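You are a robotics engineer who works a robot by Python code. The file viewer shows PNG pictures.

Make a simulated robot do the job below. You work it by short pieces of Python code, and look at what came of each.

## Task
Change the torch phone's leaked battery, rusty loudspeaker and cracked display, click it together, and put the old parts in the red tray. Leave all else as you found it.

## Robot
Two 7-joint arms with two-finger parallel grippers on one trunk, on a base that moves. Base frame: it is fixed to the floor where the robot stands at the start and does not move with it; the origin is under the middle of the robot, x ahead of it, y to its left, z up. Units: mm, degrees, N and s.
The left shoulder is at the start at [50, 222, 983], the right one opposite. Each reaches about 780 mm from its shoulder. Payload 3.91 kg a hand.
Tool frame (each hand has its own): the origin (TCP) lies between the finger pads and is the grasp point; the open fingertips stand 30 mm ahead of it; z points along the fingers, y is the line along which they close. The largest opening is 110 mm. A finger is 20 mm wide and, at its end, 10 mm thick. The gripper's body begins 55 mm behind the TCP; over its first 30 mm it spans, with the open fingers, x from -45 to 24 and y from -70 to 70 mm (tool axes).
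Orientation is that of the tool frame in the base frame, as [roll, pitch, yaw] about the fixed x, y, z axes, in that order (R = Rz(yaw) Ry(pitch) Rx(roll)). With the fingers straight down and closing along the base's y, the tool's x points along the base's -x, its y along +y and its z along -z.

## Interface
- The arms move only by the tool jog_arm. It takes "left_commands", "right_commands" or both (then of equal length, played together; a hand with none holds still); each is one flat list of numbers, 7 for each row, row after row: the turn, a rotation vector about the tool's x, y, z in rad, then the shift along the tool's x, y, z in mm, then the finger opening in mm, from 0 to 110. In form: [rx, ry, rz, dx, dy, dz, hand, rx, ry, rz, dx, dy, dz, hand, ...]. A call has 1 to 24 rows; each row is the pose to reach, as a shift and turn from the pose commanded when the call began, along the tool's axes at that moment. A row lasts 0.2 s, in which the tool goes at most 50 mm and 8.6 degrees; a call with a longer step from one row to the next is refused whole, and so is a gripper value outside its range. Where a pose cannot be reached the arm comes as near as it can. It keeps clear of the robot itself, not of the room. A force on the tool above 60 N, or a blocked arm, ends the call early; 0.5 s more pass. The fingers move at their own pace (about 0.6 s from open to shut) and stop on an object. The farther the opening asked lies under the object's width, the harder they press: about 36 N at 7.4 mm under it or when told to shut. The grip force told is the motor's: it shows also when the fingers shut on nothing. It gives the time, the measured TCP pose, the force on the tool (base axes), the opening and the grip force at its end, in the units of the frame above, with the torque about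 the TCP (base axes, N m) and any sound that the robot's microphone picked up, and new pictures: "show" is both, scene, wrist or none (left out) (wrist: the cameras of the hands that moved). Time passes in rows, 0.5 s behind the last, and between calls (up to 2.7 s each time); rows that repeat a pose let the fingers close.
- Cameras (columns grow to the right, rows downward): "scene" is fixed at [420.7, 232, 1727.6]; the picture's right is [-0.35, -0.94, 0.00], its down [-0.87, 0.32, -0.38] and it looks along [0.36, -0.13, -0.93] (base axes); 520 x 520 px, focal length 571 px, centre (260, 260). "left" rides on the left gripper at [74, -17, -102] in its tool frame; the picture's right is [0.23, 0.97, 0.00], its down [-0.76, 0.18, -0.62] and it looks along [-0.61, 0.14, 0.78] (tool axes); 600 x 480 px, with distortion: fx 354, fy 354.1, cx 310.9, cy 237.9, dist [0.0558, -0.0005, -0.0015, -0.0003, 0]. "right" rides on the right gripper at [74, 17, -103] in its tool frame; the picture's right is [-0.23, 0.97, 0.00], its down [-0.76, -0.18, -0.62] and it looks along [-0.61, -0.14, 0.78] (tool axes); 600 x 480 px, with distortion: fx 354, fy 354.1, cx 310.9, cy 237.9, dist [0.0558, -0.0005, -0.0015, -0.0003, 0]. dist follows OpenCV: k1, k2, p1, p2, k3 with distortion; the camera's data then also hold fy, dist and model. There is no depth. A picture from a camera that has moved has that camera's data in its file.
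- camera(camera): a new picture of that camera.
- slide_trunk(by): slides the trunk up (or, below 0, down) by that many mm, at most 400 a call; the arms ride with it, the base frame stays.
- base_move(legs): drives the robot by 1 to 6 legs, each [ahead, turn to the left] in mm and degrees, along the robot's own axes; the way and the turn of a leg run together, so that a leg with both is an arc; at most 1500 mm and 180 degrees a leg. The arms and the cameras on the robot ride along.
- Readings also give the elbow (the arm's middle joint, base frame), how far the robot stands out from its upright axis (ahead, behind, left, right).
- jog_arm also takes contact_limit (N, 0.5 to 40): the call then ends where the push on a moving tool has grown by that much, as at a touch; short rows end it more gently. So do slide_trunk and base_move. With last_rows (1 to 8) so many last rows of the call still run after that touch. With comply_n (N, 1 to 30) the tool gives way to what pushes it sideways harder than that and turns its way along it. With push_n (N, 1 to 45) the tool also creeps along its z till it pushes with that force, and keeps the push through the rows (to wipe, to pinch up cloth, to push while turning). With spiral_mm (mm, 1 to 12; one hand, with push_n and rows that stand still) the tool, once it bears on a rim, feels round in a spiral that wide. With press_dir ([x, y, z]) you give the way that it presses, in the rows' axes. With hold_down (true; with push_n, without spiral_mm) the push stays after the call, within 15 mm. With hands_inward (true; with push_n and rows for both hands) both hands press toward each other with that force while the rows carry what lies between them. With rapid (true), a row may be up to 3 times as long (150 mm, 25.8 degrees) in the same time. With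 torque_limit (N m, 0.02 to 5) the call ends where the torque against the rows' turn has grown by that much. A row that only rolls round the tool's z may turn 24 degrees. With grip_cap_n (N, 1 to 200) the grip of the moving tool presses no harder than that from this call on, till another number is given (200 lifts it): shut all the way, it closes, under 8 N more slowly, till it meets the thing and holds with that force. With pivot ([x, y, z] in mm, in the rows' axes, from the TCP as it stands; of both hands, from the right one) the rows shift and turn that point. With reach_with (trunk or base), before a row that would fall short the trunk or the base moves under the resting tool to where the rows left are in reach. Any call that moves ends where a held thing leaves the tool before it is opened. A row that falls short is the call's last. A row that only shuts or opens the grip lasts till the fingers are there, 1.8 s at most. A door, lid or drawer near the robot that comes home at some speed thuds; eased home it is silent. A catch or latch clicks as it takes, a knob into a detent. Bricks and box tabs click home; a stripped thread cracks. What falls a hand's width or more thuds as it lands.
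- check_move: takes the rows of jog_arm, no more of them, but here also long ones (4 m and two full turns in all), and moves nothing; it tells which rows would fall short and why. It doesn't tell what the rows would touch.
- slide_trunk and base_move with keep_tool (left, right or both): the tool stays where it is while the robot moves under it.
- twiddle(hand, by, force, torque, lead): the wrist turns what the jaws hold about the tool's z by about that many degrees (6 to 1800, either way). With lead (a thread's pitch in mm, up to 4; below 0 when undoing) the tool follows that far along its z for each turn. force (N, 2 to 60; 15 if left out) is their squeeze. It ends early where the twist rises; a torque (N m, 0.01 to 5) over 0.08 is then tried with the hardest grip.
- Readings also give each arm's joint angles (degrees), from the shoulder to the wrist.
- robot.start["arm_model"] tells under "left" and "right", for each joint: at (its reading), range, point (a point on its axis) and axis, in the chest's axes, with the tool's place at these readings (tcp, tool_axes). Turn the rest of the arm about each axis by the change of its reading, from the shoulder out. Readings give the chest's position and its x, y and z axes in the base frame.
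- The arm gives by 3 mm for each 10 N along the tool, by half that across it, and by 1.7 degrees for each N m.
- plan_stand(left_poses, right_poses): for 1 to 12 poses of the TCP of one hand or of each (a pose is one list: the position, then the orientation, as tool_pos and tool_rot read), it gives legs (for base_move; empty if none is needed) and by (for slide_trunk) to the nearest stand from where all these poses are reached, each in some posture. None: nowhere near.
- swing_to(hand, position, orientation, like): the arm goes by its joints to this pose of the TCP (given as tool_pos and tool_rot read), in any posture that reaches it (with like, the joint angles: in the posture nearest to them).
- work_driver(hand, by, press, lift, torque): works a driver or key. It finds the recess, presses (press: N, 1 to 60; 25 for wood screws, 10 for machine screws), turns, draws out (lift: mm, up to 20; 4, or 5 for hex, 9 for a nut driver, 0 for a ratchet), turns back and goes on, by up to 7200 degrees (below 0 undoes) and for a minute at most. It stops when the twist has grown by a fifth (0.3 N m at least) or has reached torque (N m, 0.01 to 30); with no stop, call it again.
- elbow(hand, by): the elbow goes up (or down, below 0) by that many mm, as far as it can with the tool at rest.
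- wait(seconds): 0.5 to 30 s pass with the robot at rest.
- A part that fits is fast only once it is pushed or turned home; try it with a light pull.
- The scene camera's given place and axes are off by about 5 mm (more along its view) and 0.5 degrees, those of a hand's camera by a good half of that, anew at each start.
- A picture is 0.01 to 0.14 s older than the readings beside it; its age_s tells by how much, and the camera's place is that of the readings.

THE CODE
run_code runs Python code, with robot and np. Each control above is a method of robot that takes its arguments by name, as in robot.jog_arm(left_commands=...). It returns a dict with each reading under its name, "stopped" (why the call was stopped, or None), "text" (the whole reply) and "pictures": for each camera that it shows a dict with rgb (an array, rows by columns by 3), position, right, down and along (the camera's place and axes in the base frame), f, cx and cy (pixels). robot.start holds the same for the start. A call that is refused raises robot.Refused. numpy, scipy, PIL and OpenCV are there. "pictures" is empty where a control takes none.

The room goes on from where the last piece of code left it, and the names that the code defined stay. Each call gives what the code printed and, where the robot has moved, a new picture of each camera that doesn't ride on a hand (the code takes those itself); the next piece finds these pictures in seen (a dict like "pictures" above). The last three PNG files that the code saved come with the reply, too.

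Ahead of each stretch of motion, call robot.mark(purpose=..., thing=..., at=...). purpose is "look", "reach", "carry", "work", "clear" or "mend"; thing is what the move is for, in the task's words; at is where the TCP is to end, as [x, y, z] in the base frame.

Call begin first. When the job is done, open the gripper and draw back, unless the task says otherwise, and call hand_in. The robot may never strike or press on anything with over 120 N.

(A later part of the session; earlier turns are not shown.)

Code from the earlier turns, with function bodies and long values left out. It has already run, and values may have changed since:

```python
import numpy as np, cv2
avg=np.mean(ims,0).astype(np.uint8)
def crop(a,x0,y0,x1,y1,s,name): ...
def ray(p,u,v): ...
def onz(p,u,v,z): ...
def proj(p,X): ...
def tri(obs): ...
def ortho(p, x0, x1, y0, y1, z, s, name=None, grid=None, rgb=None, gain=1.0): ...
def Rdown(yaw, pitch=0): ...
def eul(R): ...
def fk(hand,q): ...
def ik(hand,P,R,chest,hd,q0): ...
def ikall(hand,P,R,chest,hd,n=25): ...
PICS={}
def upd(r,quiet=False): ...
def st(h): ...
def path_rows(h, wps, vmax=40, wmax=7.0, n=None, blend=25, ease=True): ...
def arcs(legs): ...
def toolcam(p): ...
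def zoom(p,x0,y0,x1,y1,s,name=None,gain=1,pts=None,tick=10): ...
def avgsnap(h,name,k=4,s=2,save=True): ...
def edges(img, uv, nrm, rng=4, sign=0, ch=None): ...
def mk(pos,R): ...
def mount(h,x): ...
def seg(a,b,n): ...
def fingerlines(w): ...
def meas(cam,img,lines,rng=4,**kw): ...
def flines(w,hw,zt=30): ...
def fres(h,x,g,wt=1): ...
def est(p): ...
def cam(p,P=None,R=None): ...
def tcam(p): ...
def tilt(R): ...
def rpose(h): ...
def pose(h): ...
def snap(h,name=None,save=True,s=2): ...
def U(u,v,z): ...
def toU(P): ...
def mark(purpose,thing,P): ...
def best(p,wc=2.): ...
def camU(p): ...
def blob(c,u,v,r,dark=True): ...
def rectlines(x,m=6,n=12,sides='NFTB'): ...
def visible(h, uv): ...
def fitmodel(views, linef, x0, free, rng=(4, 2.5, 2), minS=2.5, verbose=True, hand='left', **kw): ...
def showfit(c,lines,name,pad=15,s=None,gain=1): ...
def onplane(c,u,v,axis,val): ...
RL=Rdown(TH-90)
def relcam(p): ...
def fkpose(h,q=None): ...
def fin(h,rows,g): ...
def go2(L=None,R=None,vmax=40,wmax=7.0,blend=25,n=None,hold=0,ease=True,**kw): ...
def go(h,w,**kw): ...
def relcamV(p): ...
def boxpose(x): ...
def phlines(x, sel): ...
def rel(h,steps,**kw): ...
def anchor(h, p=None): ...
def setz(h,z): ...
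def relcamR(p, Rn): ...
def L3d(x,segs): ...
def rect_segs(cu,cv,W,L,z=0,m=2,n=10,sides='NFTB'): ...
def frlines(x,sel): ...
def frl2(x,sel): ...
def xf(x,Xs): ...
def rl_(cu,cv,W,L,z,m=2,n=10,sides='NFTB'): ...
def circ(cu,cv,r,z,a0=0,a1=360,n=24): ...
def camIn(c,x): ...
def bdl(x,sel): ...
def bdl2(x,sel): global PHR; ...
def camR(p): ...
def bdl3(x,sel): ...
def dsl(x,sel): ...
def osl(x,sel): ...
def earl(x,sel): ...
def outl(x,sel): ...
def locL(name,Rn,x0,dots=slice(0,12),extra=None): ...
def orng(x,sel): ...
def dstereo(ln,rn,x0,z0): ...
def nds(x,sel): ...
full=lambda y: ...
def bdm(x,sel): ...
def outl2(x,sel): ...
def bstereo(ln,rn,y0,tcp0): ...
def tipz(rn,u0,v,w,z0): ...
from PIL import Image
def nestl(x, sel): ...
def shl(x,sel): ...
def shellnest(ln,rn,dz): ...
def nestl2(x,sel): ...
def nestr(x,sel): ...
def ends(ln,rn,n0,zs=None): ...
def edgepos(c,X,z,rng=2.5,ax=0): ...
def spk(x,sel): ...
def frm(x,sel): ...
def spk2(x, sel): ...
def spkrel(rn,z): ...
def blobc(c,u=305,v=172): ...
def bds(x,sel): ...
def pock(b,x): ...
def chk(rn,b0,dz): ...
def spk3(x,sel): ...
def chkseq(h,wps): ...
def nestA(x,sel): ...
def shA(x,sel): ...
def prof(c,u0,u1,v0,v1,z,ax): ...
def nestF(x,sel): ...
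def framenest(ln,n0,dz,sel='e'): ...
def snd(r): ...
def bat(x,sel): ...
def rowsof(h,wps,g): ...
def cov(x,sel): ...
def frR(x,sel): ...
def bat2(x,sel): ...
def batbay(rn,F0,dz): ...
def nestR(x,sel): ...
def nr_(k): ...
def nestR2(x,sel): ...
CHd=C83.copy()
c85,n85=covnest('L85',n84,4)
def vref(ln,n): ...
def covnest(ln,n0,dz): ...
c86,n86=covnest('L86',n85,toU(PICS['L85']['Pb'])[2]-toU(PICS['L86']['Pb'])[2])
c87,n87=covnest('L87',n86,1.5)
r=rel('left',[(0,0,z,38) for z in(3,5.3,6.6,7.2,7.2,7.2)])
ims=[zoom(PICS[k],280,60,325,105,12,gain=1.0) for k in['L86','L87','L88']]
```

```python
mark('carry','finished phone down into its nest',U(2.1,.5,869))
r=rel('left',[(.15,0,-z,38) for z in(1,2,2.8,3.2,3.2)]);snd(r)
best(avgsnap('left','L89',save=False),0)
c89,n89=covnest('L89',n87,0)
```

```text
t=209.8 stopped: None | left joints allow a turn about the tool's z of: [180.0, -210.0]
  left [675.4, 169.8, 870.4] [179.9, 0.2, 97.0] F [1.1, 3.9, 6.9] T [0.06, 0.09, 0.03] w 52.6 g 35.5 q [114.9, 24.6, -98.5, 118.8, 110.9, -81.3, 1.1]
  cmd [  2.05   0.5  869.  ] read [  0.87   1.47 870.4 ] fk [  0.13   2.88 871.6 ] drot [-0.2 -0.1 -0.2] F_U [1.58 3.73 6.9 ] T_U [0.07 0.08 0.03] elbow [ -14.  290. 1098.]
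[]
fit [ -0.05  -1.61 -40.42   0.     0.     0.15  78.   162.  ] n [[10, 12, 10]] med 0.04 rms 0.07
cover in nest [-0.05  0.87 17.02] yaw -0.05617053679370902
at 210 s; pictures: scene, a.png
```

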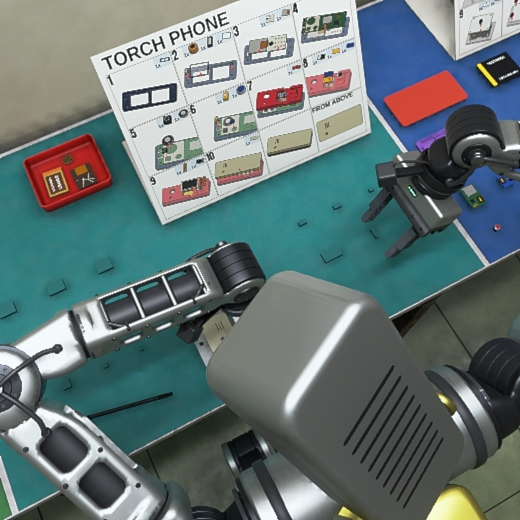

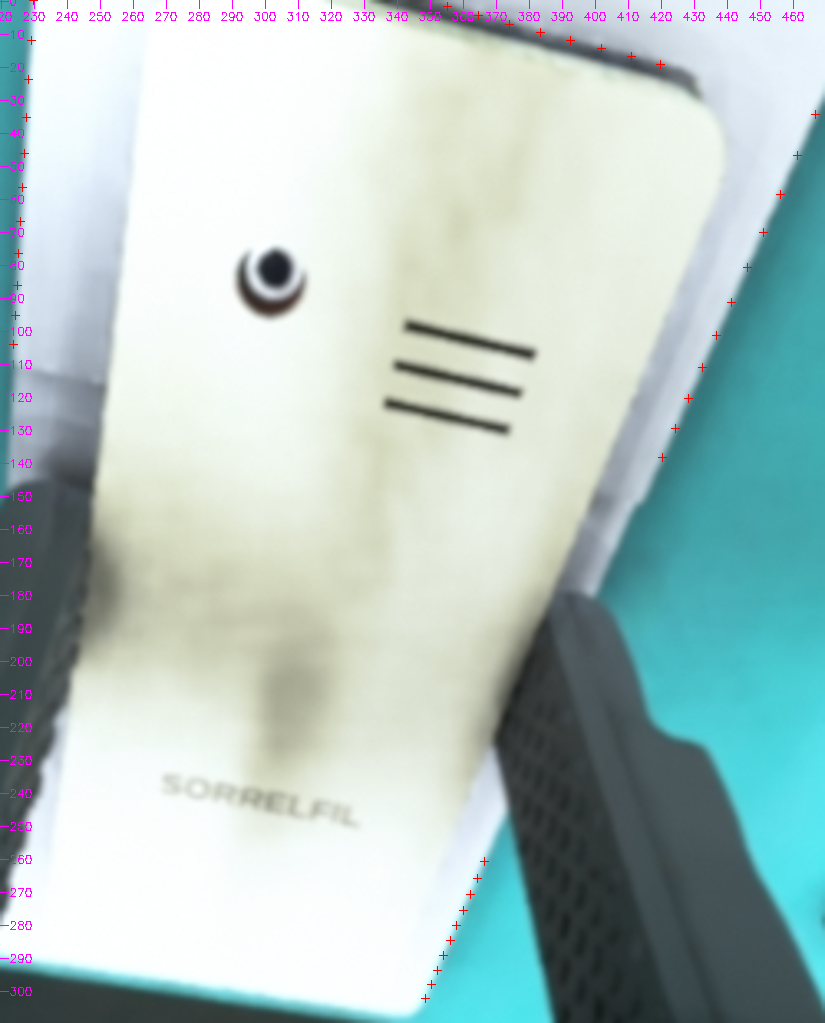

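```python
mark('clear','finished phone',U(10,150,990))
r=rel('left',[(0,0,1.2,38),(0,0,1.5,66),(0,0,1.5,68),(0,0,8,70),(0,2,28,74),(1,18,55,78),(3,50,80,80),(5,88,101,80),(7,122,114,80),(8,143,120,80),(8,150,121,80)]);snd(r)
best(avgsnap('left','L90'),1);best(avgsnap('right','R83',save=False),1)
im=np.mean([robot.camera(camera='scene')['pictures']['scene']['rgb'].astype(np.float32) for i in range(6)],0).astype(np.uint8)
Image.fromarray(np.hstack([avg,im])).resize((1664,832),Image.BICUBIC).save('a.png')
zoom(im,15,125,125,220,9,'b.png')
```

```text
t=212.7 stopped: None | left joints allow a turn about the tool's z of: [150.0, -210.0]
  left [663.2, 321.2, 988.3] [179.9, 0.3, 97.0] F [-1.0, 0.5, 0.0] T [0.02, -0.04, -0.02] w 79.6 g 0.1 q [125.0, 52.5, -89.4, 117.4, 122.8, -104.2, -20.6]
  cmd [ 10.05 150.5  990.  ] read [  7.74 153.21 988.3 ] fk [  7.29 153.6  988.58] drot [-0.3 -0.1 -0.2] F_U [-0.93  0.62  0.  ] T_U [ 0.01 -0.04 -0.02] elbow [-105.  408. 1094.]
[]
at 213 s; pictures: scene, L90.png, a.png, b.png
```

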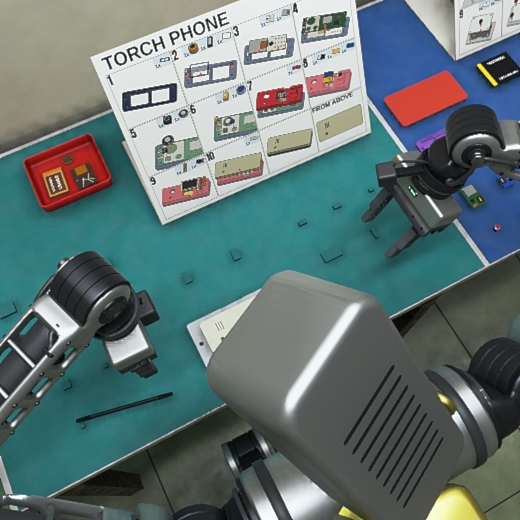

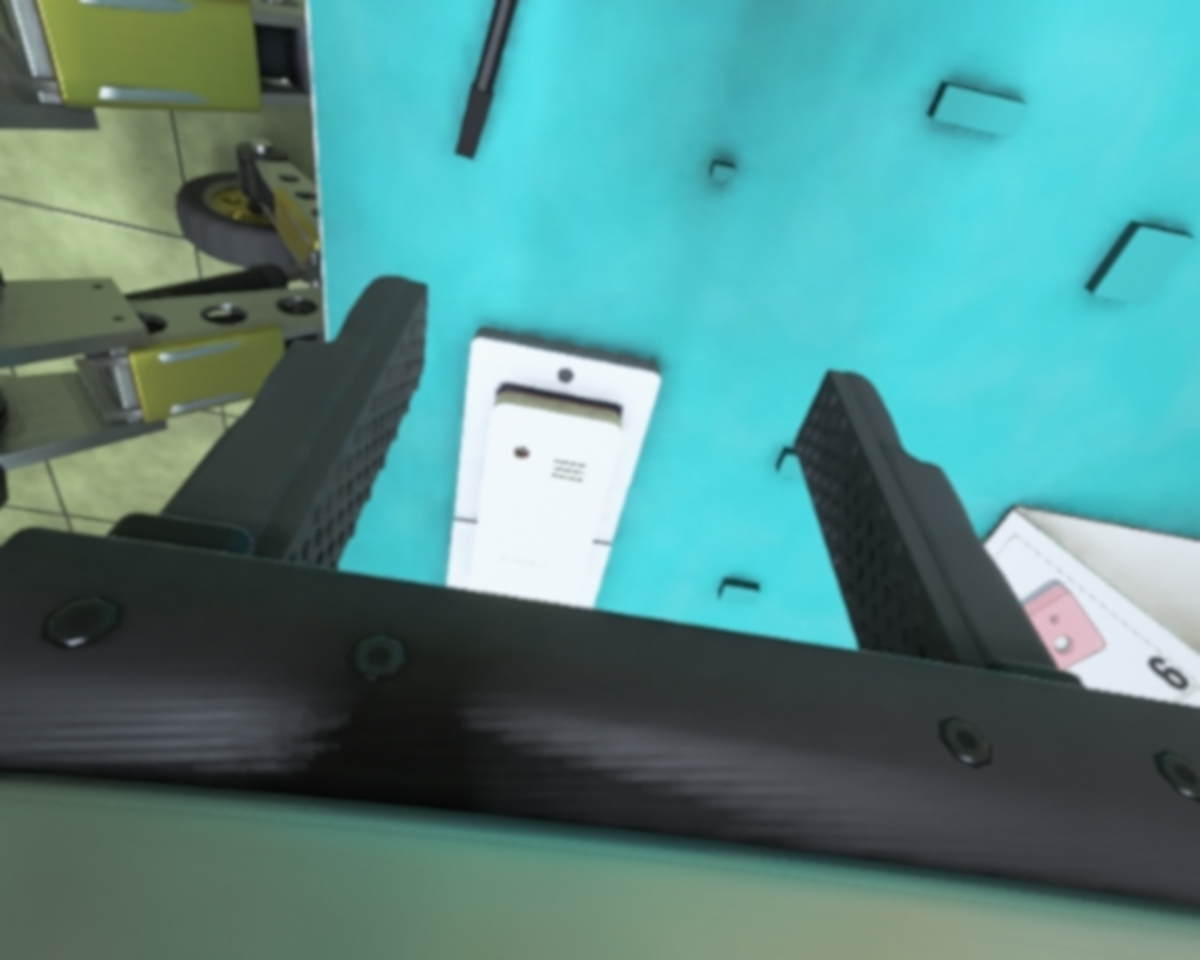

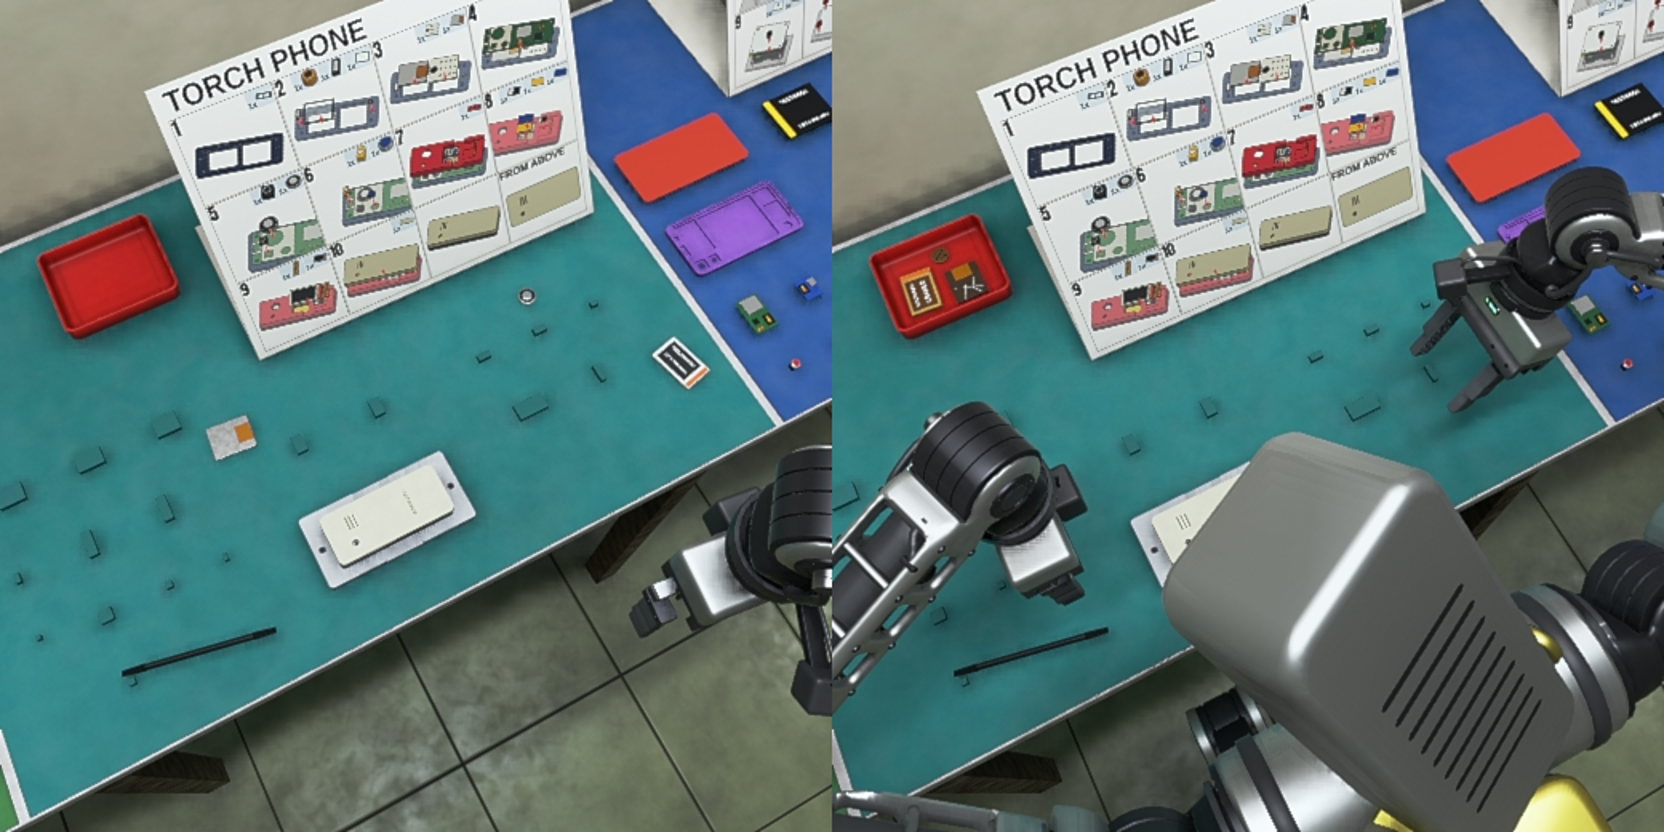

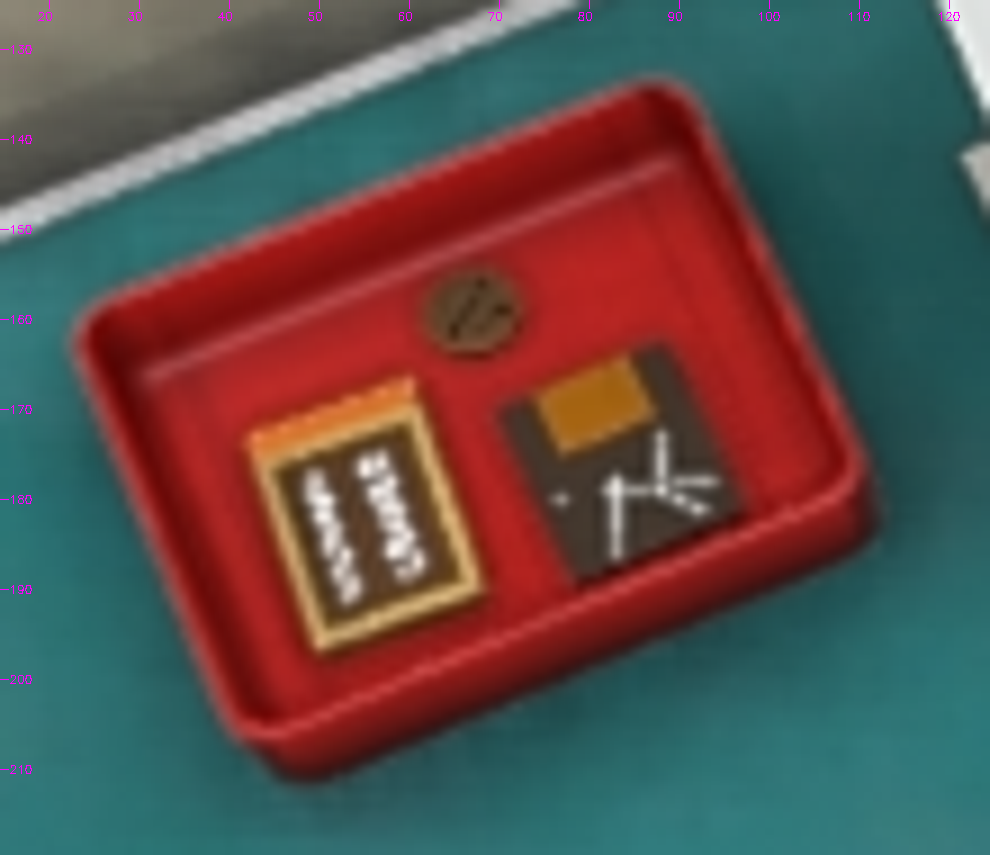

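Request:
hand_in()

```text
Handed in.
```

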